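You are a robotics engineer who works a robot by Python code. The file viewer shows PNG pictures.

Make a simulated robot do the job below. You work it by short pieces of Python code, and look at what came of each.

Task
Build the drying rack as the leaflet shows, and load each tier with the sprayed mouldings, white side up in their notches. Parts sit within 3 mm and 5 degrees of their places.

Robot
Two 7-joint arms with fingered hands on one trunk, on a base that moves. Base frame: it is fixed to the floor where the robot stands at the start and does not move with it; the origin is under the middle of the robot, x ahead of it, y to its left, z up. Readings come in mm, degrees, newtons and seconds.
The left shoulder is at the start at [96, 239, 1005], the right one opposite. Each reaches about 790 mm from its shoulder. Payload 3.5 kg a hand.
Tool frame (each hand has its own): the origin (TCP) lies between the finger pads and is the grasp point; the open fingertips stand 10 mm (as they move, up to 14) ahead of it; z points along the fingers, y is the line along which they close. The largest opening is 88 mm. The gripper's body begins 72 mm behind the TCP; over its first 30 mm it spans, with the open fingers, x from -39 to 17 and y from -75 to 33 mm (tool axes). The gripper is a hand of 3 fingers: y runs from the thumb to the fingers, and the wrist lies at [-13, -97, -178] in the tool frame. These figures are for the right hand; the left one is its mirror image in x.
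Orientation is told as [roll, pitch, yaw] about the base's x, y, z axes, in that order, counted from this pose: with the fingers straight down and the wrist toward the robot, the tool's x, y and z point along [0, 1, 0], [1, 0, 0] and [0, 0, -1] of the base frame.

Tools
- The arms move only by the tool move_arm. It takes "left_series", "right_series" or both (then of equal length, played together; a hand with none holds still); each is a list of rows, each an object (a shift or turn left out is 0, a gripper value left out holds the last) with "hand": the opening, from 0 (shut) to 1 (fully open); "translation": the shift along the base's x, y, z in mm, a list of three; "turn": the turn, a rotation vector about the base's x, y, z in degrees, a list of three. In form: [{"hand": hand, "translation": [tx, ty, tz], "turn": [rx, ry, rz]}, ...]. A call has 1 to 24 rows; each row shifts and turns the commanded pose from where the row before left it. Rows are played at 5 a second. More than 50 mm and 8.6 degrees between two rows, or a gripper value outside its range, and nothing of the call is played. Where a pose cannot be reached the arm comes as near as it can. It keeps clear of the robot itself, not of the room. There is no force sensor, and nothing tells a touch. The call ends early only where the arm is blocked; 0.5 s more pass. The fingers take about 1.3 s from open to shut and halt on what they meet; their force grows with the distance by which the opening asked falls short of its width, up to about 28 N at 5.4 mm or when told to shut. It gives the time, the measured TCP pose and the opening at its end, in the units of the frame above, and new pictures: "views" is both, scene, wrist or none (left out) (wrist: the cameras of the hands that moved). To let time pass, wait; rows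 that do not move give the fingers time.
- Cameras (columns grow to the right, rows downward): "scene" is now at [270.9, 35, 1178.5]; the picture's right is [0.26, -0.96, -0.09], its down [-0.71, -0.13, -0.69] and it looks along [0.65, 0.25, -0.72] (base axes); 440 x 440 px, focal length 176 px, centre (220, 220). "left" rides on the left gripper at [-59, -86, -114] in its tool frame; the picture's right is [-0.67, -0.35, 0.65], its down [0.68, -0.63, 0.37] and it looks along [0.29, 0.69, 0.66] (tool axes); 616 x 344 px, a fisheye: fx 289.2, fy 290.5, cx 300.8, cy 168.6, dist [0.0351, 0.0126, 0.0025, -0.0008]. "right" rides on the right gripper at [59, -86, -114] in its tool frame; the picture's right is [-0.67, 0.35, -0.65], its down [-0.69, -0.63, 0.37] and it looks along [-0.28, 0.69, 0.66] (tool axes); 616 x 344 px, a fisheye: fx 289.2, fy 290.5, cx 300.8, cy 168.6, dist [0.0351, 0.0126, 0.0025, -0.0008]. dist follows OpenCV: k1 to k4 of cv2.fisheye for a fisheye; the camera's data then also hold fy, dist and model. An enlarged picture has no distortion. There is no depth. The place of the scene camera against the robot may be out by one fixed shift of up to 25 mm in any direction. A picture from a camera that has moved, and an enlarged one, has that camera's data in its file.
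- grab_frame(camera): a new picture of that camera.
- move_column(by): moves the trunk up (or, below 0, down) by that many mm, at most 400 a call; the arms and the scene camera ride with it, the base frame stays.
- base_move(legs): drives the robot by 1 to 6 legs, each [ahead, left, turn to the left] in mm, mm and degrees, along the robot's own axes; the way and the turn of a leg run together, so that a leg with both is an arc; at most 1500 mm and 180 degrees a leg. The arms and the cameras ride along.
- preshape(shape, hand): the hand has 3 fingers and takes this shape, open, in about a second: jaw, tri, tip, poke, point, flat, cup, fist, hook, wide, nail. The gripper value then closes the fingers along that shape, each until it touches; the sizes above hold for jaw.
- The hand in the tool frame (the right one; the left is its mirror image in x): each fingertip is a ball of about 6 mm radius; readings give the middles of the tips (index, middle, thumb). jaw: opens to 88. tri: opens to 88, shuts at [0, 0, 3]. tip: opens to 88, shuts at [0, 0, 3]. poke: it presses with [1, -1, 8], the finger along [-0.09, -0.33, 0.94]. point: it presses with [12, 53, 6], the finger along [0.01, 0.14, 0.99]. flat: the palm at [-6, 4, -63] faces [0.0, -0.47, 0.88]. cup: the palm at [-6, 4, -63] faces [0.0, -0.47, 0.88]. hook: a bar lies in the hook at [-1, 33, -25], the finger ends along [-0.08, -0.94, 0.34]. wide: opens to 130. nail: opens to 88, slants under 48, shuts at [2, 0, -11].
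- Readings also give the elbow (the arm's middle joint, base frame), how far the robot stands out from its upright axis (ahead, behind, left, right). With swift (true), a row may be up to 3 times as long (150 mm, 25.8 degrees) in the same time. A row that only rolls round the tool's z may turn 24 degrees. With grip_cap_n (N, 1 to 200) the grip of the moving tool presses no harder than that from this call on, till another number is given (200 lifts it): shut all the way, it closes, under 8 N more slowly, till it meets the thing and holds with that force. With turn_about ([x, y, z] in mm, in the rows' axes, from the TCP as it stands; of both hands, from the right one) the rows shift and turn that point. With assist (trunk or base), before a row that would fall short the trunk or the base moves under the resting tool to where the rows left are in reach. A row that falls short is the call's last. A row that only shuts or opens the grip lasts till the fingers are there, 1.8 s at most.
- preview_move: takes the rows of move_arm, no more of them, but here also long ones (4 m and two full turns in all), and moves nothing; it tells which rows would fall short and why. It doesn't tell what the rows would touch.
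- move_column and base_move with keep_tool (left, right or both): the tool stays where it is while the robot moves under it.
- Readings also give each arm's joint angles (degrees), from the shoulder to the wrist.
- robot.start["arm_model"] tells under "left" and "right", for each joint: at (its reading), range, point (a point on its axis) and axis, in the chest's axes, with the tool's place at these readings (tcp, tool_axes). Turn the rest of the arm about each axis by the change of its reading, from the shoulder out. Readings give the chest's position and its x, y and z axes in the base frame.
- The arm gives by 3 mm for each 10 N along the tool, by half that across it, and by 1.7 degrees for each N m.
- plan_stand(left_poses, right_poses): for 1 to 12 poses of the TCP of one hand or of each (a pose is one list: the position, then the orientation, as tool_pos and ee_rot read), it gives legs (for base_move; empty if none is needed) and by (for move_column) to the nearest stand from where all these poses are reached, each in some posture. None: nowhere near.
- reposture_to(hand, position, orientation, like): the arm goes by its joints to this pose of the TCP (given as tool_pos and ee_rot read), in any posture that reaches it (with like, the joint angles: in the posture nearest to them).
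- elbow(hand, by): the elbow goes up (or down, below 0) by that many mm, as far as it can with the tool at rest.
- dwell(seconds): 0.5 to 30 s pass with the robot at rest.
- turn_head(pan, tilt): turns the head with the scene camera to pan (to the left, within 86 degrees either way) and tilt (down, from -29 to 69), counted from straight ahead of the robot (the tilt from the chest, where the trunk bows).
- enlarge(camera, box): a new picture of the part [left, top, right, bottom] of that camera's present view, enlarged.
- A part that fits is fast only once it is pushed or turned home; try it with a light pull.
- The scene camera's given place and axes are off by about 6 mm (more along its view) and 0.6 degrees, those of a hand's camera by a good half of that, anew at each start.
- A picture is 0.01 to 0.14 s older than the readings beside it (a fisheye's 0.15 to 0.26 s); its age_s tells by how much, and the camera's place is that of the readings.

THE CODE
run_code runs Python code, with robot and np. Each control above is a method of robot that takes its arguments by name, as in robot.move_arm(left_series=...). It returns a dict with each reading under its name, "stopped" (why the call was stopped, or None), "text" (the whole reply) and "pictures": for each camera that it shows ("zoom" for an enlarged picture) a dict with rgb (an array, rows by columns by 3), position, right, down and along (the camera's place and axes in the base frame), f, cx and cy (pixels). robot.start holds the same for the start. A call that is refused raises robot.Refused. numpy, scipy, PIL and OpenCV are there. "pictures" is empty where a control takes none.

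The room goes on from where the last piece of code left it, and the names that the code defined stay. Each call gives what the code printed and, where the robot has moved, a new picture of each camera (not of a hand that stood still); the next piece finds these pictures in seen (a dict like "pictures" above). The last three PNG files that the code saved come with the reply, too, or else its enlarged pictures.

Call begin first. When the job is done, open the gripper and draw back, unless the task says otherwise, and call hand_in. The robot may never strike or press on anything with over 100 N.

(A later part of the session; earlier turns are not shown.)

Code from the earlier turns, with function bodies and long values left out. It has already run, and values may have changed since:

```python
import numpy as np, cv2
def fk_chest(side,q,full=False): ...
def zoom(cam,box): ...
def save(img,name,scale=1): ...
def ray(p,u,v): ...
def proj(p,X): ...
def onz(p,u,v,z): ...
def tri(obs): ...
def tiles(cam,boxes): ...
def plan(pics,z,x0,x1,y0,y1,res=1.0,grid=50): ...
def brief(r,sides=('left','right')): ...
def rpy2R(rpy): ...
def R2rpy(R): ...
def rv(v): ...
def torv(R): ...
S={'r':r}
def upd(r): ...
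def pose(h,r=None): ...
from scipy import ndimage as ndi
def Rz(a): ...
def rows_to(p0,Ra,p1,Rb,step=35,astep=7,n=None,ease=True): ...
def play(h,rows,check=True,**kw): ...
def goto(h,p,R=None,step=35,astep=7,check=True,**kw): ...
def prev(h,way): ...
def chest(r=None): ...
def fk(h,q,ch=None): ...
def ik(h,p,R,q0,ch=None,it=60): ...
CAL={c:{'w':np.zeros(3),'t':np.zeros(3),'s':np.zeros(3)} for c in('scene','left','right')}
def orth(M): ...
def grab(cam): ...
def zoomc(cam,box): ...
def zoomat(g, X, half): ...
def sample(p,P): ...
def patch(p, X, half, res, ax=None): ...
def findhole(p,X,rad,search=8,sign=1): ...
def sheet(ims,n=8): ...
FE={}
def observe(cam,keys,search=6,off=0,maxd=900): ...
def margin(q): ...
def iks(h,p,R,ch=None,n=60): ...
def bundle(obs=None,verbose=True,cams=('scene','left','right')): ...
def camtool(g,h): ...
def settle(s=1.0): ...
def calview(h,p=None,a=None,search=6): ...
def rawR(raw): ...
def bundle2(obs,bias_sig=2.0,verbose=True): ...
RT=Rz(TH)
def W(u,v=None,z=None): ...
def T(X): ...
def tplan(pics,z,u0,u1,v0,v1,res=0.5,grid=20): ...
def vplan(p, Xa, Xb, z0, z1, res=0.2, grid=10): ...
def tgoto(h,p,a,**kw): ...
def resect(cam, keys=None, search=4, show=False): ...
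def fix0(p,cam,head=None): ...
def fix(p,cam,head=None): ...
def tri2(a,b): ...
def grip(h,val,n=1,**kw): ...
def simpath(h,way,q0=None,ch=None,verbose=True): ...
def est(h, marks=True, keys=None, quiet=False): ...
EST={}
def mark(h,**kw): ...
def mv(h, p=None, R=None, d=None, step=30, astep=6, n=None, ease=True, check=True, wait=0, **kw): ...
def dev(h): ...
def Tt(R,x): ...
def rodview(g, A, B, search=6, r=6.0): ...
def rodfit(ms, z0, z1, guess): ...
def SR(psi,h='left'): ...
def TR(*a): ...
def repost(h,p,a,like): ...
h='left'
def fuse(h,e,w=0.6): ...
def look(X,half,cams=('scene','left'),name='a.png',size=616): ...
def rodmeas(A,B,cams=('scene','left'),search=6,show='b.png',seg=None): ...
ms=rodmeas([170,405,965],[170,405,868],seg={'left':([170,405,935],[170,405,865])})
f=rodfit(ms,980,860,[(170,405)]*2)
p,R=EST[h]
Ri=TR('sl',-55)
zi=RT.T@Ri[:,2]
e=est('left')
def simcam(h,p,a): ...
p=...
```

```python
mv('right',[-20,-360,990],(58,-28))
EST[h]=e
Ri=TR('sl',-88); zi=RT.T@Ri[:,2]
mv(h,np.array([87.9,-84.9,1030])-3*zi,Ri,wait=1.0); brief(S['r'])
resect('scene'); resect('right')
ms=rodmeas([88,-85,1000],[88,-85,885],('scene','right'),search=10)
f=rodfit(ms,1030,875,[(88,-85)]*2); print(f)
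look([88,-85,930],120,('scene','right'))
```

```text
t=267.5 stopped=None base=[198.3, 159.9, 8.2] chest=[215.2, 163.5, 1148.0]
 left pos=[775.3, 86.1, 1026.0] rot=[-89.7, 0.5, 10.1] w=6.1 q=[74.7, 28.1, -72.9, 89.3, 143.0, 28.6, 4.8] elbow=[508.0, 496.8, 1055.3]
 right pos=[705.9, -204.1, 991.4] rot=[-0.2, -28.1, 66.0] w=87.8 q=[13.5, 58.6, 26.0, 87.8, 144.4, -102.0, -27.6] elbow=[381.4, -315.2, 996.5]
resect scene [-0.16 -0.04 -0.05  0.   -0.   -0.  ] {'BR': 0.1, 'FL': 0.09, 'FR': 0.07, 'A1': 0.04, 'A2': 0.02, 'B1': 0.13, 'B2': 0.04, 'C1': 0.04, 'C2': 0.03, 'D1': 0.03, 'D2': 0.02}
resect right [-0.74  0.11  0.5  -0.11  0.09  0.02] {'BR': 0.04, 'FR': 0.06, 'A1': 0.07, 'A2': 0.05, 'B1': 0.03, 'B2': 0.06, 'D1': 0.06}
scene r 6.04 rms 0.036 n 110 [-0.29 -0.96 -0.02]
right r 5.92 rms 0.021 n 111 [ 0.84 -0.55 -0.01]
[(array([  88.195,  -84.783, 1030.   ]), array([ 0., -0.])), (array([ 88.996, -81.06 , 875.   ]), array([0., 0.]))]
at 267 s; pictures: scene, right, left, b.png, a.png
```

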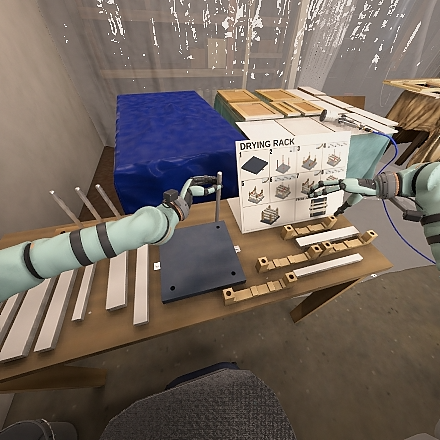

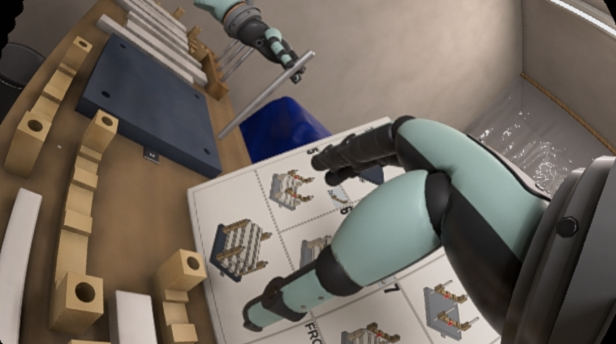

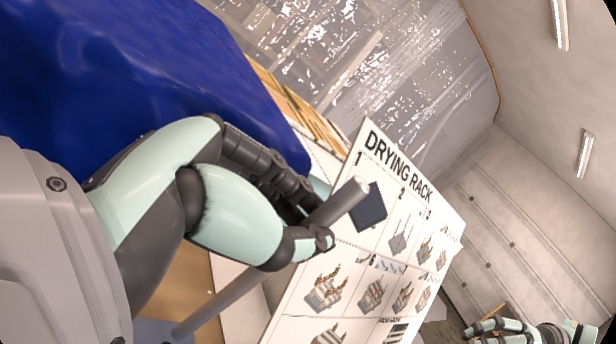

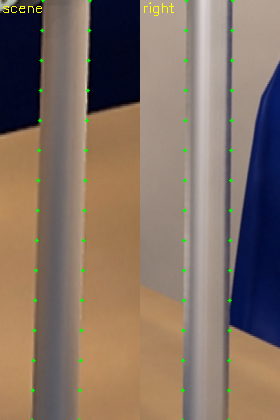

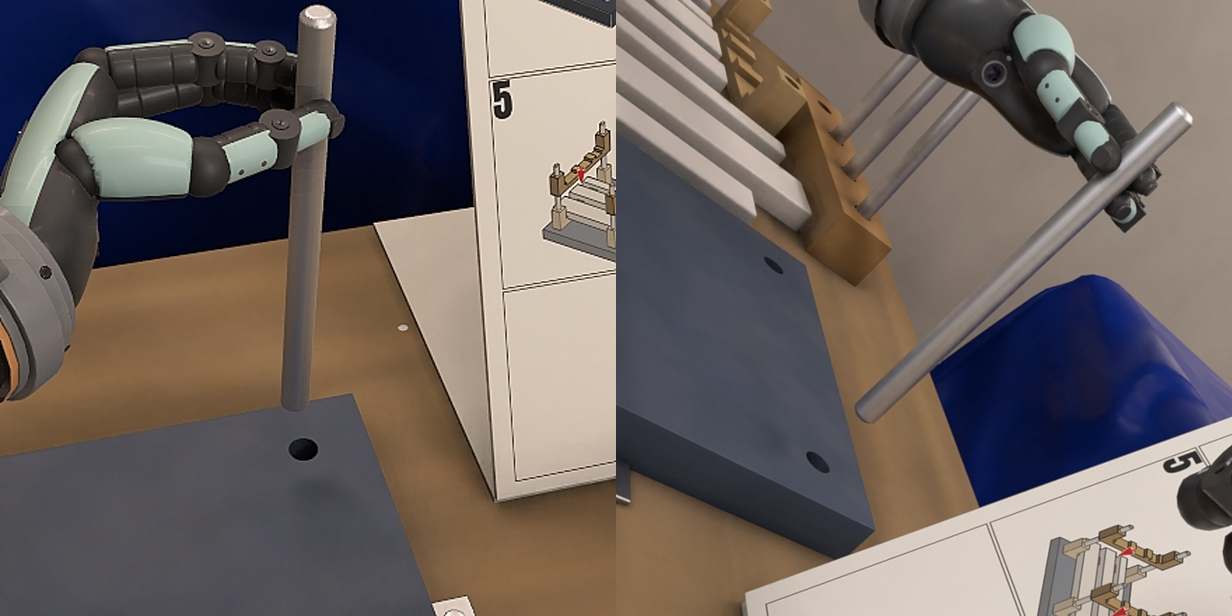

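```python
def axis_pt(f,z):
    a,b=f[0][0],f[1][0]; return a+(b-a)*(z-a[2])/(b[2]-a[2])
def rodend(g,f,z,half=14):
    # strip along the axis round height z, for reading the end's height
    X=W(axis_pt(f,z)); zz=zoomat(g,X,half+8); d=W(axis_pt(f,z+1))-X; v=X-g['position']; n=np.cross(d,v); n/=np.linalg.norm(n)
    ss=np.arange(half,-half,-0.1); ts=np.arange(-10,10,0.1)
    im=np.clip(sample(zz,X+ss[:,None,None]*d+ts[None,:,None]*n)*1.3,0,255).astype(np.uint8)
    for k in range(int(np.ceil(z-half)),int(z+half)+1):
        if k%2==0:
            y=int((z+half-k)/0.1); cv2.circle(im,(100,y),1,(0,255,0),-1); cv2.putText(im,'%d'%k,(0,y+4),0,0.35,(0,255,0),1)
    return im
g=grab('scene');gr=grab('right')
save(np.hstack([rodend(g,f,1060),rodend(gr,f,1060),rodend(g,f,870),rodend(gr,f,870)]),'a.png',1.6)
```

```text
at 267 s; pictures: a.png
```

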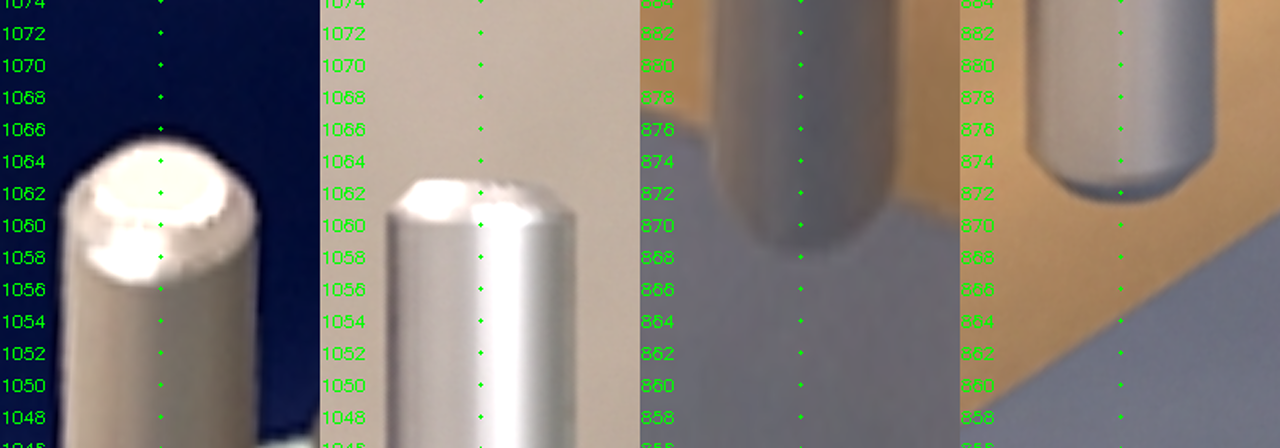

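```python
HOLE={k:T(FE[k]) for k in('BL','BR','FL','FR')}
def rigid(h,X0,X1,w,**kw):
    # move the hand so that the held point X0 (table) goes to X1 and turns by w (table axes, deg)
    p,R=EST[h]; Rw=rv(RT@np.array(w,float)); p1=W(X1)+Rw@(p-W(X0))
    return mv(h,T(p1),Rw@R,**kw)
def rod_align(f,ztip,k,znew,**kw):
    d=f[0][0]-f[1][0]; d=d/np.linalg.norm(d); w=np.degrees(np.cross(d,[0,0,1]))
    tip=axis_pt(f,ztip); print('tip off',(tip-HOLE[k])[:2].round(2),'tilt fix',w.round(2))
    return rigid('left',tip,[HOLE[k][0],HOLE[k][1],znew],w,**kw)
def rodat(k,ztip,search=4,show='b.png',top=125):
    u,v=HOLE[k][:2]
    ms=rodmeas([u,v,ztip+top],[u,v,max(ztip+8,852)],('scene','right'),search=search,show=show)
    f=rodfit(ms,ztip+190,ztip,[(u,v)]*2); print('top off',(f[0][0]-HOLE[k])[:2].round(2),'foot off',(f[1][0]-HOLE[k])[:2].round(2)); return f
rod_align(f,872.7,'BR',849,step=8,wait=1.0); print(dev(h))
resect('scene',['BR','FR','FL','B1','D1']); resect('right',['BR','FR','A1','B1','B2','D1'])
f=rodat('BR',849)
g=grab('scene');gr=grab('right')
save(np.hstack([rodend(g,f,1039),rodend(gr,f,1039),rodend(g,f,847),rodend(gr,f,847)]),'a.png',1.6)
```

```text
tip off [1.12 3.88] tilt fix [-1.38  0.3   0.  ]
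(array([ 1.2, -0.2, -1.9]), array([0.15, 0.46, 0.11]))
resect scene [-0.02 -0.04  0.03 -0.    0.    0.  ] {'FR': 0.0, 'FL': 0.01, 'B1': 0.02, 'D1': 0.02}
resect right [-0.72  0.09  0.41 -0.1   0.09  0.02] {'BR': 0.06, 'FR': 0.03, 'A1': 0.04, 'B1': 0.05, 'B2': 0.08, 'D1': 0.07}
scene r 6.04 rms 0.030 n 102 [-0.27 -0.96 -0.  ]
right r 5.95 rms 0.033 n 114 [ 0.84 -0.55  0.  ]
top off [ 0.4  -0.21] foot off [ 0.7  -0.16]
at 270 s; pictures: scene, left, b.png, a.png
```

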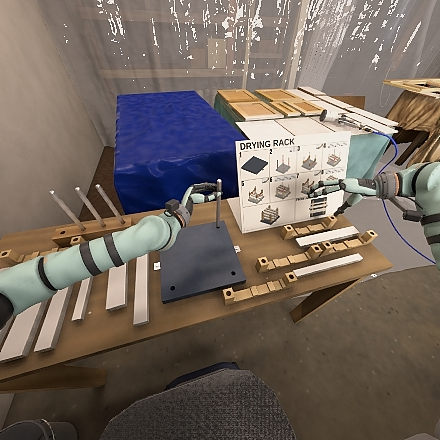

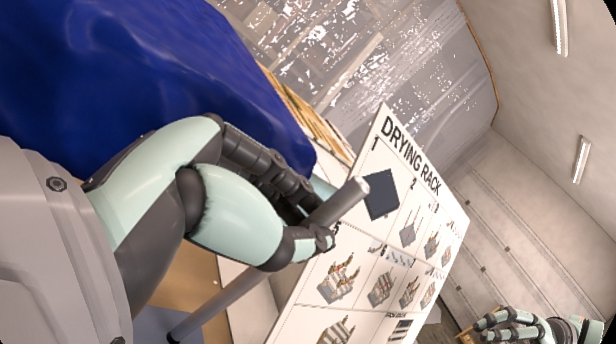

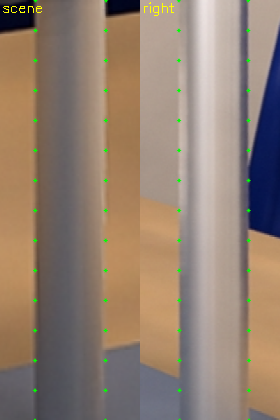

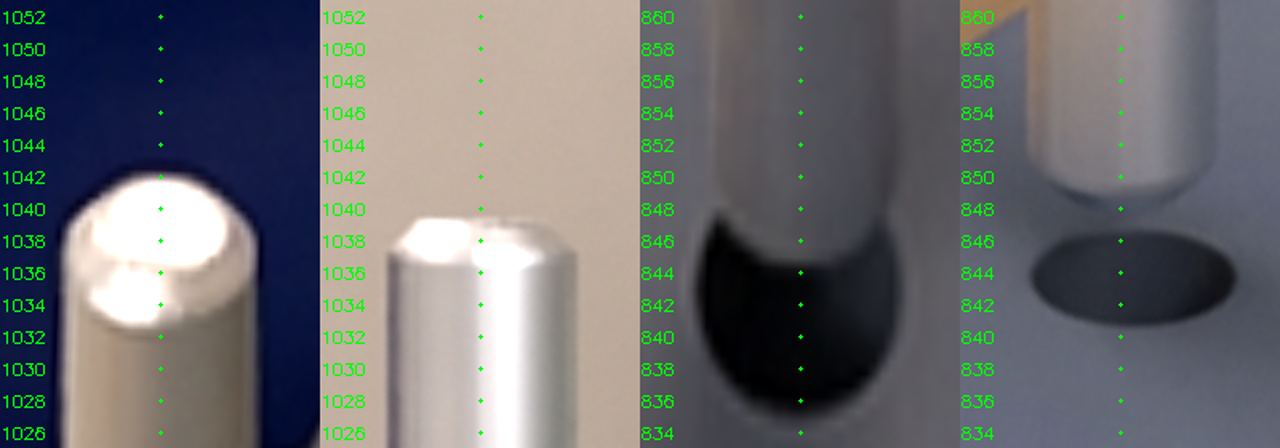

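```python
rod_align(f,849,'BR',846,n=2,ease=False)
mv(h,d=[0,0,-12],step=2,ease=False,wait=0.6); print(dev(h),S['r']['left_gripper_width'])
f=rodat('BR',834,show=None); gr=grab('right'); i1=rodend(gr,f,1024)
mv(h,d=[0,0,-9],step=2,ease=False,wait=0.6); print(dev(h),S['r']['left_gripper_width'])
f=rodat('BR',825,show=None); gr=grab('right'); i2=rodend(gr,f,1015)
save(np.hstack([i1,i2]),'a.png',1.6)
```

```text
tip off [ 0.7  -0.16] tilt fix [-0.02  0.09  0.  ]
(array([ 0.7, -0.1, -1.8]), array([0.16, 0.37, 0.11])) 6.1
scene r 6.03 rms 0.048 n 98 [-0.27 -0.96 -0.  ]
right r 5.95 rms 0.029 n 104 [ 0.84 -0.55  0.  ]
top off [-0.74 -0.21] foot off [-0.15  0.  ]
(array([-1.3, -1.6, -0.6]), array([0.16, 0.37, 0.01])) 6.1
scene r 6.05 rms 0.041 n 87 [-0.28 -0.96 -0.  ]
right r 5.96 rms 0.024 n 95 [ 0.84 -0.55  0.  ]
top off [-1.67 -0.96] foot off [-0.33 -0.43]
at 275 s; pictures: scene, left, a.png
```

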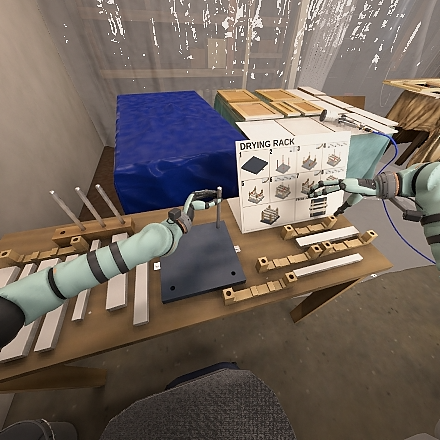

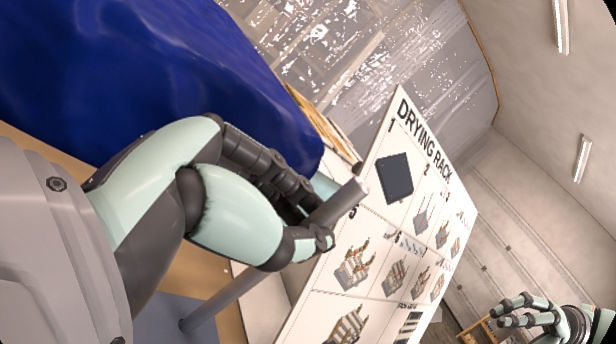

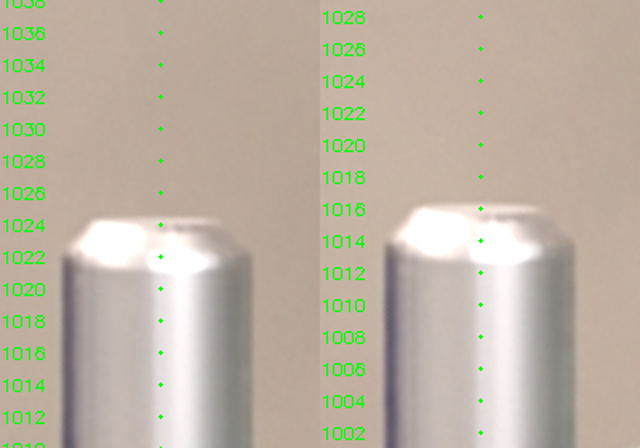

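```python
mv(h,d=[1.4,0.8,-4],step=1.5,ease=False,wait=0.6); print(dev(h),S['r']['left_gripper_width'],S['r']['left_fingertips'])
resect('right',['FR','A1','B1','B2','D1'])
f=rodat('BR',825,show=None); gr=grab('right'); i1=rodend(gr,f,1015)
save(np.hstack([i2,i1]),'a.png',1.6)
```

```text
(array([ 0.3, -0.7,  0.3]), array([0.07, 0.27, 0.01])) 6.3 [[-5.1, 7.5, 4.6], [9.0, 9.3, 3.8], [-0.8, -10.7, 2.1]]
resect right [-0.67  0.09  0.29 -0.08  0.08  0.03] {'FR': 0.06, 'A1': 0.03, 'B1': 0.05, 'B2': 0.08, 'D1': 0.06}
scene r 6.05 rms 0.029 n 78 [-0.27 -0.96  0.01]
right r 5.94 rms 0.023 n 95 [ 0.84 -0.55  0.  ]
top off [0.21 0.77] foot off [-0.13 -0.25]
at 277 s; pictures: scene, a.png
```

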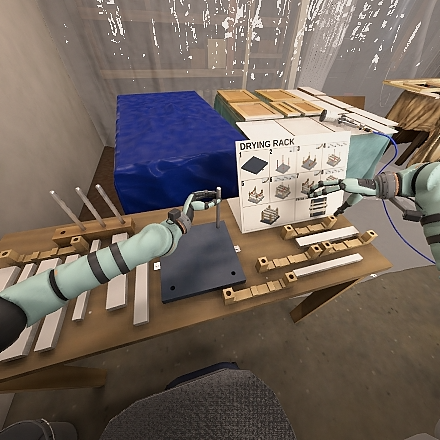

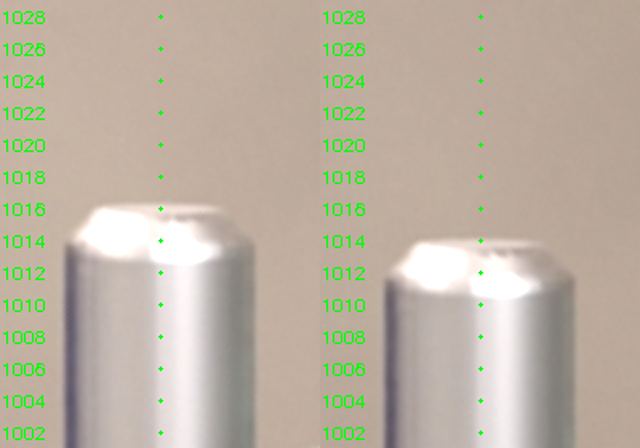

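```python
mv(h,d=[0,-0.5,-3],step=1.5,ease=False,wait=0.6); print(dev(h),S['r']['left_gripper_width'],S['r']['left_fingertips'])
f=rodat('BR',825,show=None); gr=grab('right'); i1=rodend(gr,f,1015)
mv(h,d=[0,0,7],step=1.5,ease=False,wait=0.6); print(dev(h),S['r']['left_gripper_width'],S['r']['left_fingertips'])
f=rodat('BR',825,show=None); gr=grab('right'); i2=rodend(gr,f,1015)
save(np.hstack([i1,i2]),'a.png',1.6)
```

```text
(array([-0.6, -0.2,  2.1]), array([-0.03,  0.06,  0.01])) 6.6 [[-5.1, 7.5, 4.6], [9.0, 9.3, 3.8], [-2.3, -11.0, 2.6]]
scene r 6.06 rms 0.026 n 76 [-0.27 -0.96  0.  ]
right r 5.95 rms 0.022 n 95 [ 0.84 -0.55 -0.  ]
top off [-0.34 -0.1 ] foot off [-0.52 -0.1 ]
(array([ 0.4, -2.1, -1.7]), array([0.16, 0.37, 0.11])) 6.6 [[-5.1, 7.5, 4.6], [9.0, 9.3, 3.8], [-0.3, -11.3, 1.6]]
scene r 6.06 rms 0.026 n 80 [-0.27 -0.96  0.  ]
right r 5.95 rms 0.022 n 95 [ 0.84 -0.55 -0.  ]
top off [-0.5 -0. ] foot off [-0.6  -0.03]
at 280 s; pictures: scene, a.png
```

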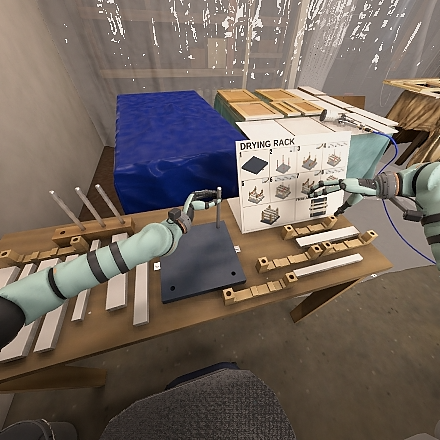

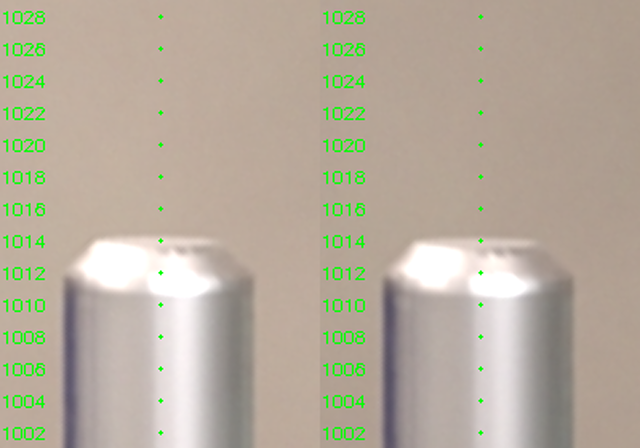

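```python
mv(h,d=[0,0,3],step=1.5,ease=False,wait=0.6); print(dev(h),S['r']['left_gripper_width'],S['r']['left_fingertips'])
f=rodat('BR',825,show=None); gr=grab('right'); i2=rodend(gr,f,1015)
mv(h,d=[0,0,-6],step=1.5,ease=False,wait=0.6); print(dev(h),S['r']['left_gripper_width'],S['r']['left_fingertips'])
f=rodat('BR',825,show=None); gr=grab('right'); i3=rodend(gr,f,1015)
save(np.hstack([i2,i3]),'a.png',1.6)
```

```text
(array([-0.6, -1.3, -1.9]), array([0.06, 0.37, 0.01])) 6.8 [[-5.1, 7.5, 4.6], [9.0, 9.3, 3.8], [1.5, -11.2, 2.2]]
scene r 6.06 rms 0.025 n 82 [-0.27 -0.96  0.  ]
right r 5.94 rms 0.021 n 95 [ 0.84 -0.55  0.  ]
top off [-0.48  0.12] foot off [-0.48 -0.01]
(array([-0. , -1.4,  1.3]), array([-0.03,  0.26,  0.01])) 6.6 [[-5.1, 7.5, 4.6], [9.0, 9.3, 3.8], [-1.4, -10.8, 3.1]]
scene r 6.07 rms 0.027 n 79 [-0.27 -0.96  0.  ]
right r 5.95 rms 0.022 n 94 [ 0.84 -0.55  0.  ]
top off [-0.19  0.16] foot off [-0.26 -0.13]
at 283 s; pictures: scene, a.png
```

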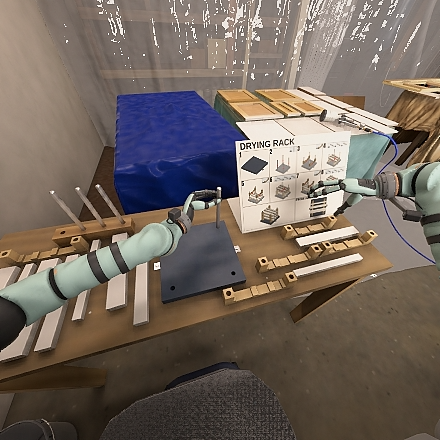

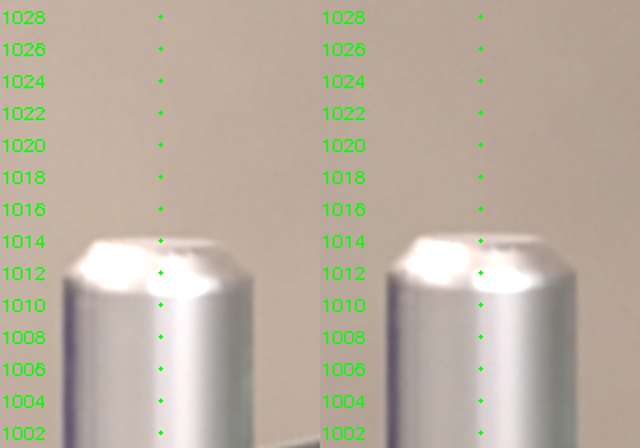

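```python
def openhand(h,val,n=3):
    v0=max(S['r'][h+'_gripper_width'],0)/88.
    r=upd(robot.move_arm(**{h+'_series':[{'hand':float(v0+(val-v0)*(i+1)/n)} for i in range(n)]})); return r
def rod_release():
    openhand('left',0.45)
    z=RT.T@EST['left'][1][:,2]; z[2]=0
    mv('left',d=-60*z,step=20); mv('left',d=[0,0,95],step=30)
def rod_pick(xy,psi=-25):
    h='left'; Rg=TR('sl',psi); zg=RT.T@Rg[:,2]
    pg=np.array([xy[0],xy[1],980.])-1.5*zg
    mv(h,pg-60*zg+[0,0,90],Rg); fuse(h,est(h,marks=False),0.6)
    mv(h,pg-45*zg,Rg,wait=0.8); fuse(h,est(h,marks=False),0.5)
    mv(h,pg,Rg,step=15,wait=0.5); print(dev(h))
    r=upd(robot.move_arm(left_series=[{'hand':0.35},{'hand':0.25},{'hand':0.18},{'hand':0.0}],grip_cap_n=10)); r=settle(0.6)
    print(r['left_gripper_width'],r['left_fingertips'])
    if not 4.5<r['left_gripper_width']<12: raise RuntimeError('bad grip')
    mv(h,d=[0,0,12],step=4,ease=False); mv(h,d=[0,0,68],step=9,wait=0.5); print(S['r']['left_gripper_width'],dev(h))
rod_release()
f=rodat('BR',825,show=None)
upd(robot.turn_head(pan=20,tilt=38))
rod_pick((170,344.8))
look([170,345,970],120,('scene','left'))
```

```text
scene r 6.05 rms 0.031 n 84 [-0.27 -0.96  0.  ]
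right r 5.95 rms 0.011 n 94 [ 0.84 -0.55  0.  ]
top off [-0.32  0.24] foot off [-0.43  0.06]
est left cam [ 113.79  368.04 1068.76] read [ 114.84  369.21 1068.74] drot [-0.08 -0.07 -0.13]
est left cam [125.99 362.36 979.78] read [127.82 363.14 980.04] drot [ 0.06  0.07 -0.11]
(array([-0.9,  0.9,  1.1]), array([0.08, 0.18, 0.11]))
12.3 [[-6.3, 9.7, 3.2], [8.8, 9.5, 2.5], [0.5, -10.6, 0.5]]
Traceback (most recent call last):
  File "code51", line 22, in <module>
    rod_pick((170,344.8))
    ~~~~~~~~^^^^^^^^^^^^^
  File "code51", line 17, in rod_pick
    if not 4.5<r['left_gripper_width']<12: raise RuntimeError('bad grip')
                                           ^^^^^^^^^^^^^^^^^^^^^^^^^^^^^^
RuntimeError: bad grip
at 301 s; pictures: scene, left, 1198_zoom.png, 1200_zoom.png
```

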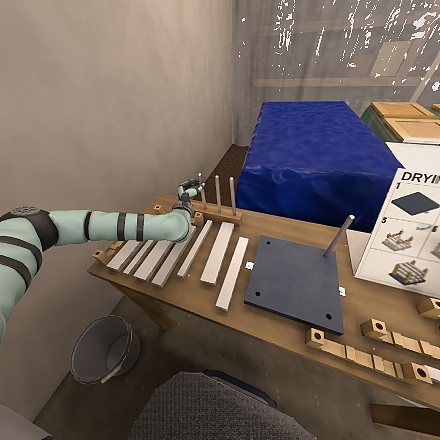

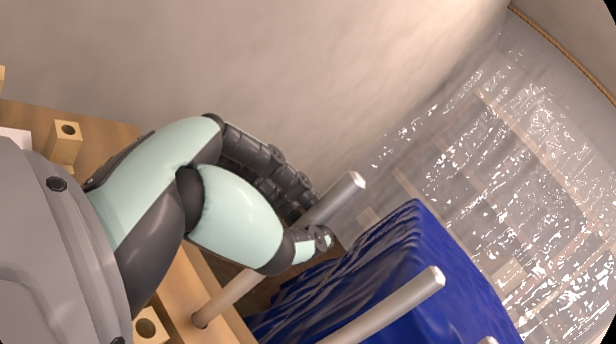

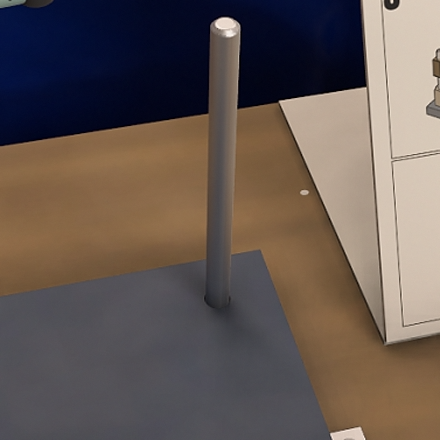

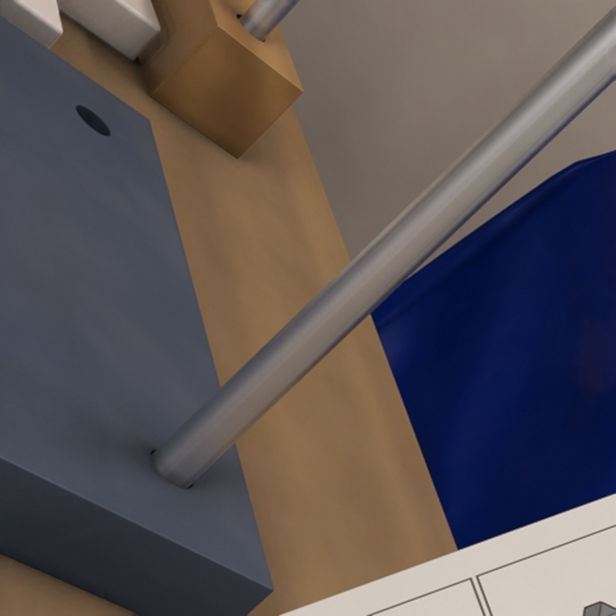

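```python
mv(h,d=[0,0,12],step=4,ease=False); mv(h,d=[0,0,68],step=9,wait=0.5); print(S['r']['left_gripper_width'],dev(h))
look([170,345,970],120,('scene','left'),'c.png',440)
p=T(EST[h][0]); mv(h,[85,p[1]+20,1070],step=20)
Ri=TR('sl',-68); zi=RT.T@Ri[:,2]
mv(h,np.array([87.9,84.9,1070])-3*zi,Ri,step=25)
mv(h,d=[0,0,-40],step=20,wait=0.3); print(dev(h),S['r']['left_gripper_width'])
upd(robot.turn_head(pan=0,tilt=40)); settle(0.8)
resect('scene',['BL','FR','FL','A1','B1','D1']); resect('right',['BL','FR','FL','A1','B1','B2','D1'])
f=rodat('BL',874,search=10)
g=grab('scene');gr=grab('right')
save(np.hstack([rodend(g,f,1064),rodend(gr,f,1064),rodend(g,f,874),rodend(gr,f,874)]),'a.png',1.6)
```

```text
12.3 (array([ 0.7, -0.3, -0.8]), array([0.08, 0.18, 0.11]))
Traceback (most recent call last):
  File "code52", line 7, in <module>
    mv(h,d=[0,0,-40],step=20,wait=0.3); print(dev(h),S['r']['left_gripper_width'])
    ~~^^^^^^^^^^^^^^^^^^^^^^^^^^^^^^^^
  File "code33", line 21, in mv
    if wait: r=settle(wait)
               ~~~~~~^^^^^^
  File "code22", line 4, in settle
    def settle(s=1.0): return upd(robot.dwell(seconds=s))
                                  ~~~~~~~~~~~^^^^^^^^^^^
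Refused: 0.3 is not a number from 0.5 to 30
at 311 s; pictures: scene, left, c.png
```

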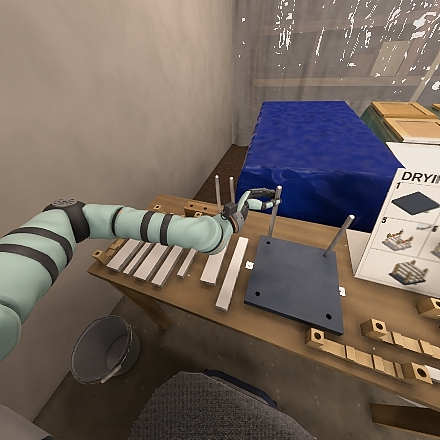

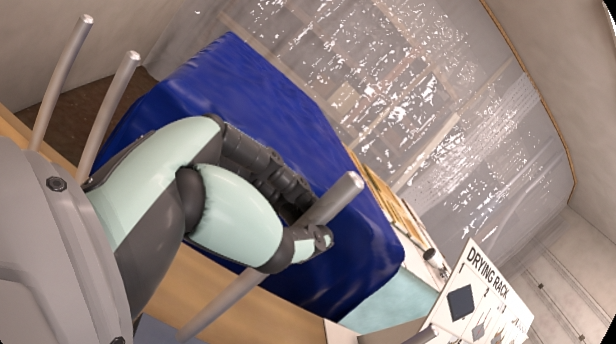

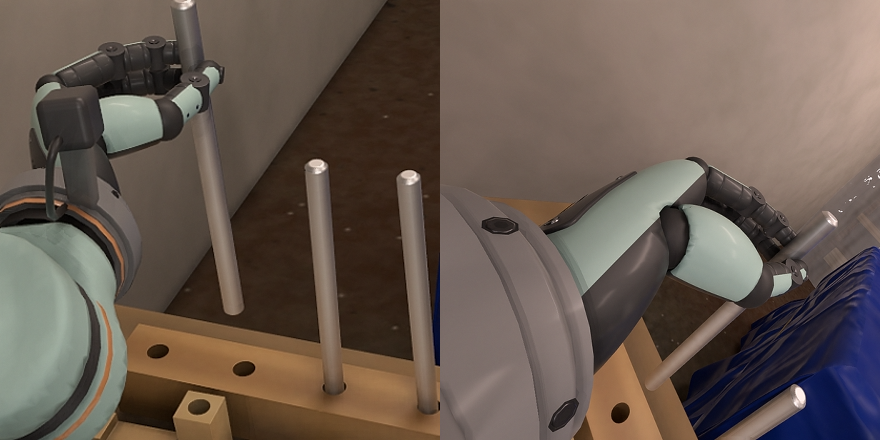

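```python
def settle(s=1.0): return upd(robot.dwell(seconds=max(s,0.5)))
upd(robot.turn_head(pan=0,tilt=40)); settle(0.8); print(dev(h),S['r']['left_gripper_width'])
resect('scene',['BL','FR','FL','A1','B1','D1']); resect('right',['BL','FR','FL','A1','B1','B2','D1'])
f=rodat('BL',874,search=14)
g=grab('scene');gr=grab('right')
save(np.hstack([rodend(g,f,1064),rodend(gr,f,1064),rodend(g,f,874),rodend(gr,f,874)]),'a.png',1.6)
```

```text
(array([-0.9, -0.6, -0.1]), array([0.02, 0.22, 0.11])) 8.2
resect scene [-0.07 -0.06  0.14 -0.01  0.    0.02] {'BL': 0.03, 'FR': 0.01, 'FL': 0.02, 'A1': 0.04, 'B1': 0.04, 'D1': 0.08}
resect right [-0.7   0.15  0.29 -0.09  0.08  0.02] {'FR': 0.05, 'A1': 0.06, 'B1': 0.06, 'B2': 0.08, 'D1': 0.07}
scene r 5.95 rms 0.070 n 116 [ 0.1 -1.   0. ]
right r 5.95 rms 0.024 n 106 [ 0.91 -0.4  -0.04]
top off [3.02 2.6 ] foot off [-6.27  0.78]
at 313 s; pictures: scene, b.png, a.png
```

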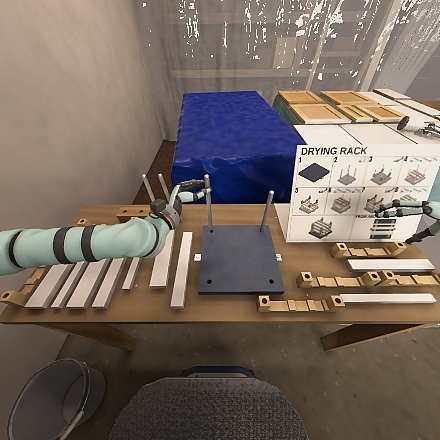

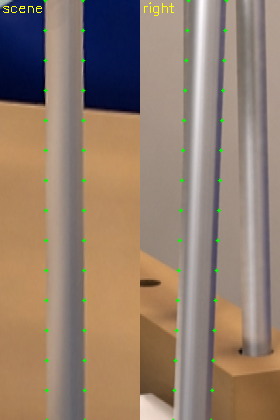

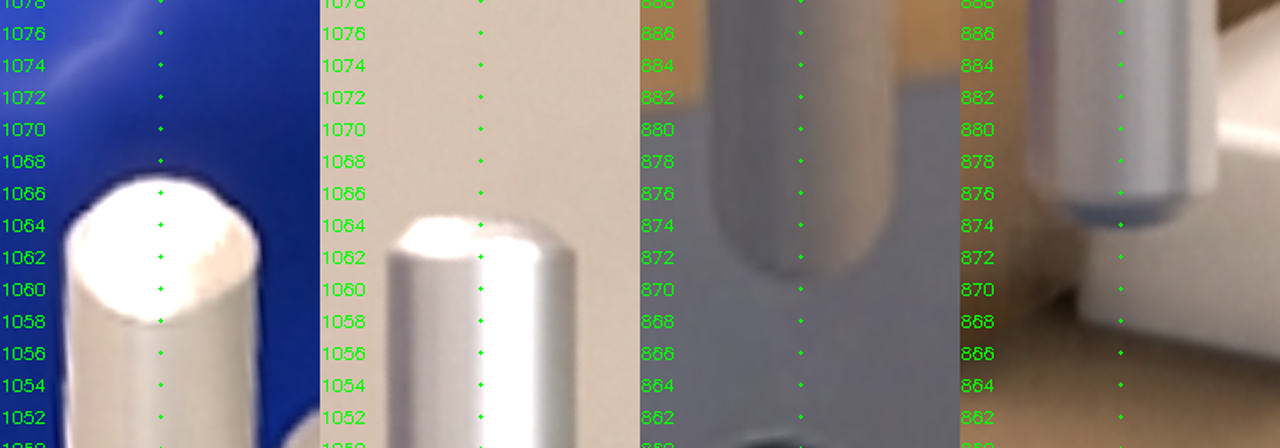

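```python
def rod_insert(k,f,ztip,marks=('BL','FR','FL','A1','B1','B2','D1')):
    h='left'
    rod_align(f,ztip,k,849,step=8,wait=1.0)
    for it in range(3):
        resect('scene',marks); resect('right',marks)
        f=rodat(k,849,show=None)
        if np.linalg.norm((f[1][0]-HOLE[k])[:2])<1.2 and np.linalg.norm((f[0][0]-f[1][0])[:2])<2.5: break
        rod_align(f,849,k,849,n=2,ease=False,wait=1.0)
    else: raise RuntimeError('not aligned')
    ims=[rodend(grab('right'),f,1039)]
    rod_align(f,849,k,846,n=2,ease=False)
    mv(h,d=[0,0,-12],step=2,ease=False,wait=0.6); print(dev(h),S['r']['left_gripper_width'],S['r']['left_fingertips'])
    f=rodat(k,834,show=None); ims.append(rodend(grab('right'),f,1024))
    c=-(f[0][0]-HOLE[k])[:2]*0.8
    if dev(h)[0][2]>4 or np.linalg.norm(c)>4: save(np.hstack(ims),'a.png',1.3); raise RuntimeError('stuck?')
    mv(h,d=[c[0],c[1],-15],step=2,ease=False,wait=0.6); print(dev(h),S['r']['left_gripper_width'],S['r']['left_fingertips'])
    f=rodat(k,825,show=None); ims.append(rodend(grab('right'),f,1015))
    mv(h,d=[0,0,10],step=2,ease=False,wait=0.6); print(dev(h),S['r']['left_gripper_width'],S['r']['left_fingertips'])
    f=rodat(k,825,show=None); ims.append(rodend(grab('right'),f,1015))
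    mv(h,d=[0,0,-5],step=2,ease=False)
    save(np.hstack(ims),'a.png',1.3)
rod_insert('BL',f,874.4)
```

```text
tip off [-6.25  0.78] tilt fix [ 0.55 -2.8   0.  ]
resect scene [-0.05 -0.04  0.06 -0.   -0.    0.01] {'FR': 0.03, 'FL': 0.03, 'A1': 0.01, 'B1': 0.11, 'B2': 0.02, 'D1': 0.04}
resect right [-0.7   0.14  0.33 -0.1   0.08  0.02] {'FR': 0.05, 'A1': 0.05, 'B1': 0.05, 'B2': 0.09, 'D1': 0.08}
scene r 5.87 rms 0.072 n 108 [ 0.09 -1.   -0.  ]
right r 5.93 rms 0.034 n 111 [ 0.92 -0.4  -0.01]
top off [-0.31 -0.45] foot off [-1.67  0.07]
tip off [-1.67  0.07] tilt fix [-0.16 -0.41  0.  ]
resect scene [-0.04 -0.03  0.07 -0.   -0.    0.01] {'FR': 0.03, 'FL': 0.03, 'A1': 0.02, 'B1': 0.11, 'B2': 0.03, 'D1': 0.04}
resect right [-0.68  0.13  0.3  -0.09  0.08  0.02] {'FR': 0.05, 'A1': 0.06, 'B1': 0.06, 'B2': 0.08, 'D1': 0.06}
scene r 5.83 rms 0.049 n 110 [ 0.08 -1.   -0.01]
right r 5.91 rms 0.030 n 116 [ 0.92 -0.4   0.01]
top off [-1.09 -0.68] foot off [2.46 1.99]
tip off [2.46 1.99] tilt fix [-0.81  1.07  0.  ]
resect scene [-0.04 -0.04  0.06 -0.   -0.    0.01] {'FR': 0.03, 'FL': 0.03, 'A1': 0.02, 'B1': 0.11, 'B2': 0.03, 'D1': 0.04}
resect right [-0.68  0.12  0.31 -0.09  0.08  0.02] {'FR': 0.05, 'A1': 0.07, 'B1': 0.07, 'B2': 0.08, 'D1': 0.07}
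scene r 5.83 rms 0.052 n 114 [ 0.09 -1.    0.  ]
right r 5.93 rms 0.025 n 111 [ 0.91 -0.4   0.  ]
top off [0.94 0.58] foot off [1.39 0.59]
tip off [1.39 0.59] tilt fix [-0.    0.14  0.  ]
Traceback (most recent call last):
  File "code54", line 23, in <module>
    rod_insert('BL',f,874.4)
    ~~~~~~~~~~^^^^^^^^^^^^^^
  File "code54", line 10, in rod_insert
    else: raise RuntimeError('not aligned')
          ^^^^^^^^^^^^^^^^^^^^^^^^^^^^^^^^^
RuntimeError: not aligned
at 320 s; pictures: scene, left, 1315_zoom.png, 1317_zoom.png, 1319_zoom.png
```

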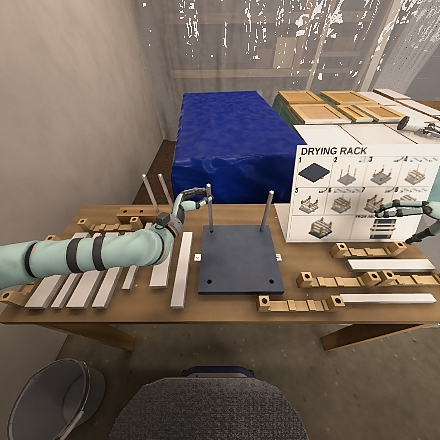

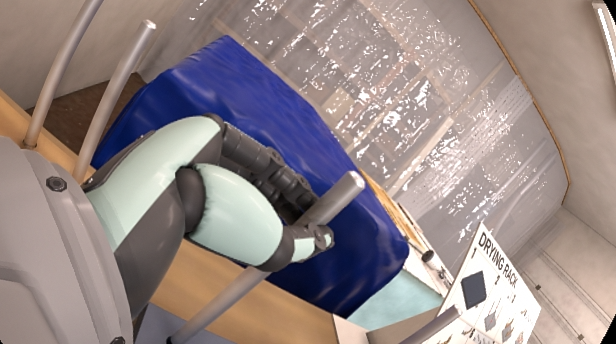

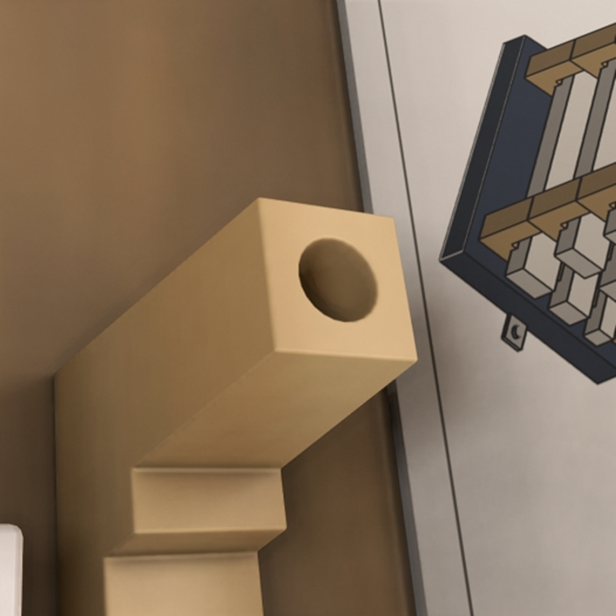

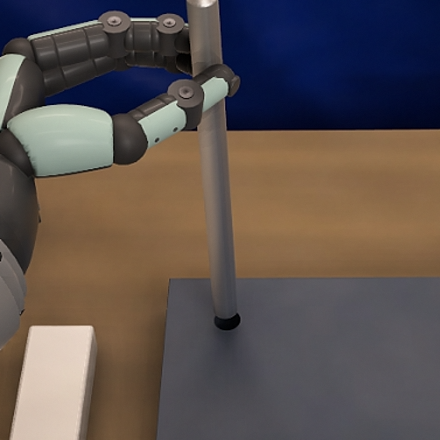

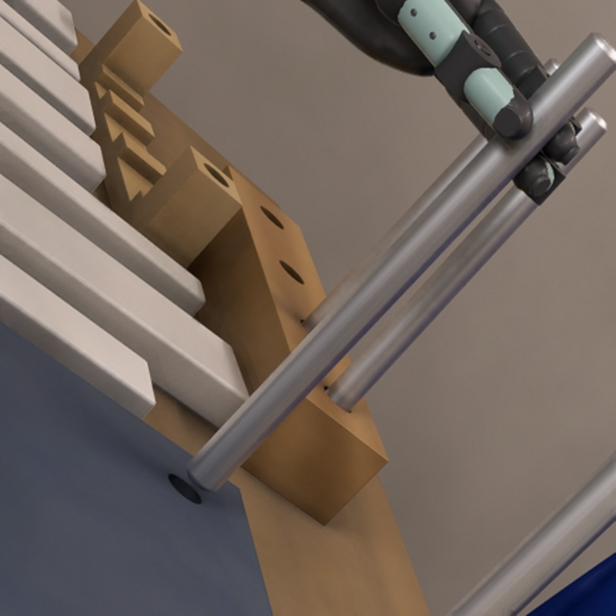

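```python
for i in range(2):
    f=rodat('BL',849,show='b.png'); print(dev(h),S['r']['left_gripper_width'],S['r']['left_fingertips'],S['r']['left_joint angles'])
    settle(1.5)
for i in range(3):
    mv(h,d=[0,0,0],n=2,ease=False,wait=0.8)
    f=rodat('BL',849,show=None); print(dev(h),S['r']['left_gripper_width'],S['r']['left_joint angles'])
```

```text
scene r 5.83 rms 0.062 n 113 [ 0.09 -1.   -0.  ]
right r 5.93 rms 0.029 n 112 [ 0.92 -0.4   0.  ]
top off [-0.8  -0.54] foot off [-0.29 -0.41]
(array([ 1.5, -0.8, -1.6]), array([0.22, 0.09, 0.17])) 8.8 [[-4.0, 9.9, 3.3], [8.8, 9.5, 2.5], [0.0, -9.5, 1.9]] [63.5, 49.7, -74.5, 111.4, 129.0, 53.7, 1.1]
scene r 5.82 rms 0.054 n 112 [ 0.07 -1.   -0.02]
right r 5.90 rms 0.030 n 115 [ 0.91 -0.4  -0.01]
top off [-0.49 -1.29] foot off [-0.01  3.41]
(array([ 0.8, -0.7, -0.5]), array([0.22, 0.09, 0.17])) 9.3 [[-4.0, 9.9, 3.3], [9.7, 10.4, 3.5], [0.0, -9.5, 1.9]] [63.4, 49.6, -74.5, 111.3, 128.9, 53.7, 1.2]
scene r 5.81 rms 0.067 n 114 [ 0.1  -1.    0.01]
right r 5.94 rms 0.020 n 113 [ 0.92 -0.4   0.04]
top off [-2.11 -0.21] foot off [ 6.32 -1.26]
(array([ 0.8, -0.7, -0.5]), array([0.22, 0.09, 0.17])) 9.0 [63.4, 49.6, -74.5, 111.3, 128.9, 53.7, 1.2]
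scene r 5.81 rms 0.067 n 114 [ 0.1  -1.    0.01]
right r 5.94 rms 0.019 n 114 [ 0.92 -0.4   0.04]
top off [-2.16 -0.2 ] foot off [ 6.29 -1.28]
(array([ 0.8, -0.7, -0.5]), array([0.22, 0.09, 0.17])) 8.8 [63.4, 49.6, -74.5, 111.3, 128.9, 53.7, 1.2]
scene r 5.83 rms 0.062 n 113 [ 0.1  -0.99  0.01]
right r 5.95 rms 0.022 n 113 [ 0.92 -0.4   0.03]
top off [-1.52 -0.03] foot off [ 3.89 -1.79]
(array([ 0.8, -0.7, -0.5]), array([0.22, 0.09, 0.17])) 8.8 [63.4, 49.6, -74.5, 111.3, 128.9, 53.7, 1.2]
at 327 s; pictures: scene, b.png
```

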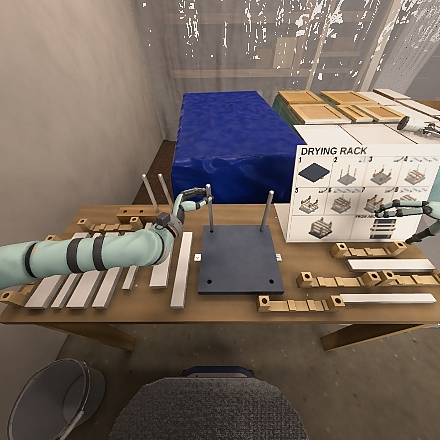

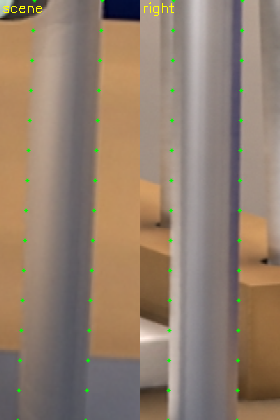

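```python
import io,contextlib
def quiet(fn,*a,**k):
    with contextlib.redirect_stdout(io.StringIO()): return fn(*a,**k)
for i in range(8):
    settle(0.8)
    f=quiet(rodat,'BL',849,search=8,show=None); print(S['r']['time_s'],(f[0][0]-HOLE['BL'])[:2].round(1),(f[1][0]-HOLE['BL'])[:2].round(1),S['r']['left_gripper_width'],S['r']['left_fingertips'])
look([88,85,1005],35,('scene','right','left'),'a.png',440)
```

```text
327.7 [-1.5 -0.1] [ 3.9 -1.8] 8.8 [[-4.5, 10.8, 2.7], [8.7, 11.1, 2.9], [0.0, -9.5, 1.9]]
328.5 [-1.5 -0.1] [ 3.9 -1.8] 8.8 [[-4.5, 10.8, 2.7], [8.7, 11.1, 2.9], [0.0, -9.5, 1.9]]
329.3 [-1.5 -0.1] [ 3.9 -1.8] 8.8 [[-4.5, 10.8, 2.7], [8.7, 11.1, 2.9], [0.0, -9.5, 1.9]]
330.1 [-1.5 -0.1] [ 3.9 -1.7] 8.8 [[-4.5, 10.8, 2.7], [8.7, 11.1, 2.9], [0.0, -9.5, 1.9]]
330.9 [-1.5 -0.1] [ 3.9 -1.8] 8.8 [[-4.5, 10.8, 2.7], [8.7, 11.1, 2.9], [0.0, -9.5, 1.9]]
331.7 [-1.5 -0.1] [ 3.9 -1.8] 8.8 [[-4.5, 10.8, 2.7], [8.7, 11.1, 2.9], [0.0, -9.5, 1.9]]
332.5 [-1.5 -0.1] [ 3.9 -1.8] 8.8 [[-4.5, 10.8, 2.7], [8.7, 11.1, 2.9], [0.0, -9.5, 1.9]]
333.3 [-1. -0.] [ 1.3 -2. ] 8.8 [[-4.5, 10.8, 2.7], [9.8, 10.3, 3.1], [0.0, -9.5, 1.9]]
at 333 s; pictures: scene, a.png
```

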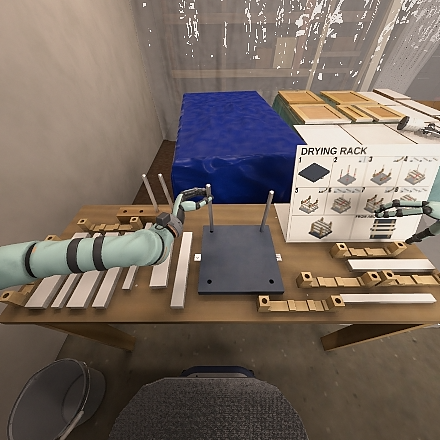

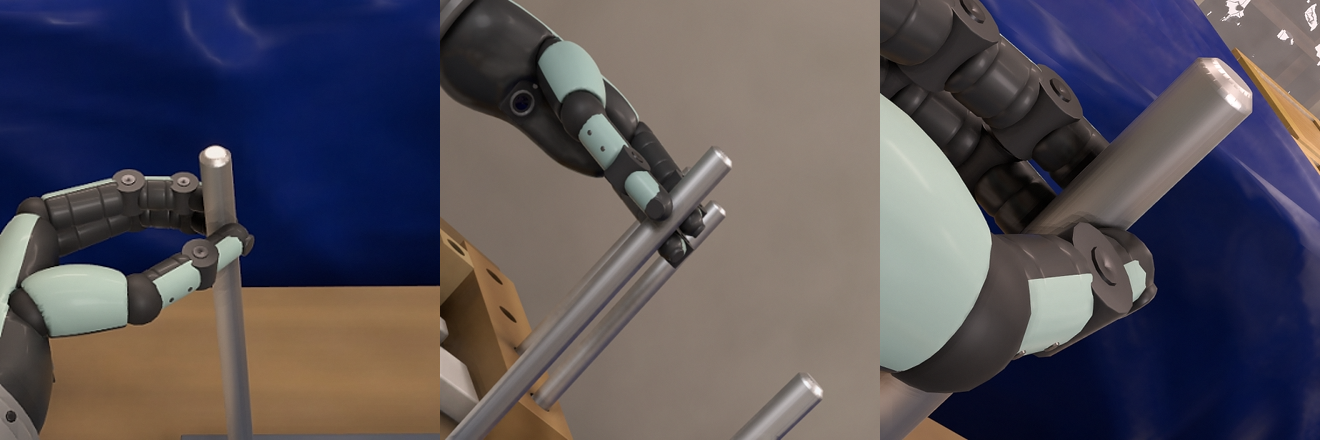

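```python
def topz(f,z,g=None):
    # height of the rod's top from the level view of the right camera
    g=g or grab('right'); X=W(axis_pt(f,z)); zz=zoomat(g,X,20); d=W(axis_pt(f,z+1))-X; v=X-g['position']; n=np.cross(d,v); n/=np.linalg.norm(n)
    ss=np.arange(-12,12,0.1); ts=np.arange(-3,3,0.2)
    im=sample(zz,X+ss[:,None,None]*d+ts[None,:,None]*n).mean(1)
    G=np.linalg.norm(ndi.gaussian_filter1d(im,2,axis=0,order=1),axis=1)
    from scipy.signal import find_peaks
    pk,_=find_peaks(G,height=0.3*G.max()); return z+ss[pk[-1]] if len(pk) else np.nan
settle(0.6); f=rodat('BL',849,search=8,show=None); zt=topz(f,1039); print(zt)
tip=axis_pt(f,zt-190); c=(HOLE['BL']-tip)[:2]
rows=[{'translation':[float(x) for x in RT@np.array(d)]} for d in ([c[0]*0.6,c[1]*0.6,0],[c[0]*0.4,c[1]*0.4,-1],[0,0,-2],[0,0,-2],[0,0,-2.5],[0,0,-2.5])]
upd(robot.move_arm(left_series=rows)); EST[h]=(EST[h][0]+RT@np.array([c[0],c[1],-10]),EST[h][1]); settle(0.5)
f=rodat('BL',839,search=8,show=None); print(topz(f,1030),dev(h),S['r']['left_fingertips'])
look([88,85,848],22,('scene','right'),'a.png',500)
```

```text
scene r 5.83 rms 0.054 n 108 [ 0.1  -1.    0.01]
right r 5.94 rms 0.031 n 107 [ 0.92 -0.4   0.01]
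top off [-0.99 -0.01] foot off [ 1.11 -2.07]
1037.6
scene r 5.84 rms 0.053 n 106 [ 0.11 -0.99  0.01]
right r 5.93 rms 0.028 n 102 [ 0.92 -0.4   0.01]
top off [-1.88  2.82] foot off [-0.23  0.39]
1029.1 (array([ 1.8,  1.5, -1.3]), array([0.22, 0.09, 0.17])) [[-4.5, 10.8, 2.7], [9.8, 10.3, 3.1], [0.0, -9.5, 1.9]]
at 336 s; pictures: scene, left, a.png
```

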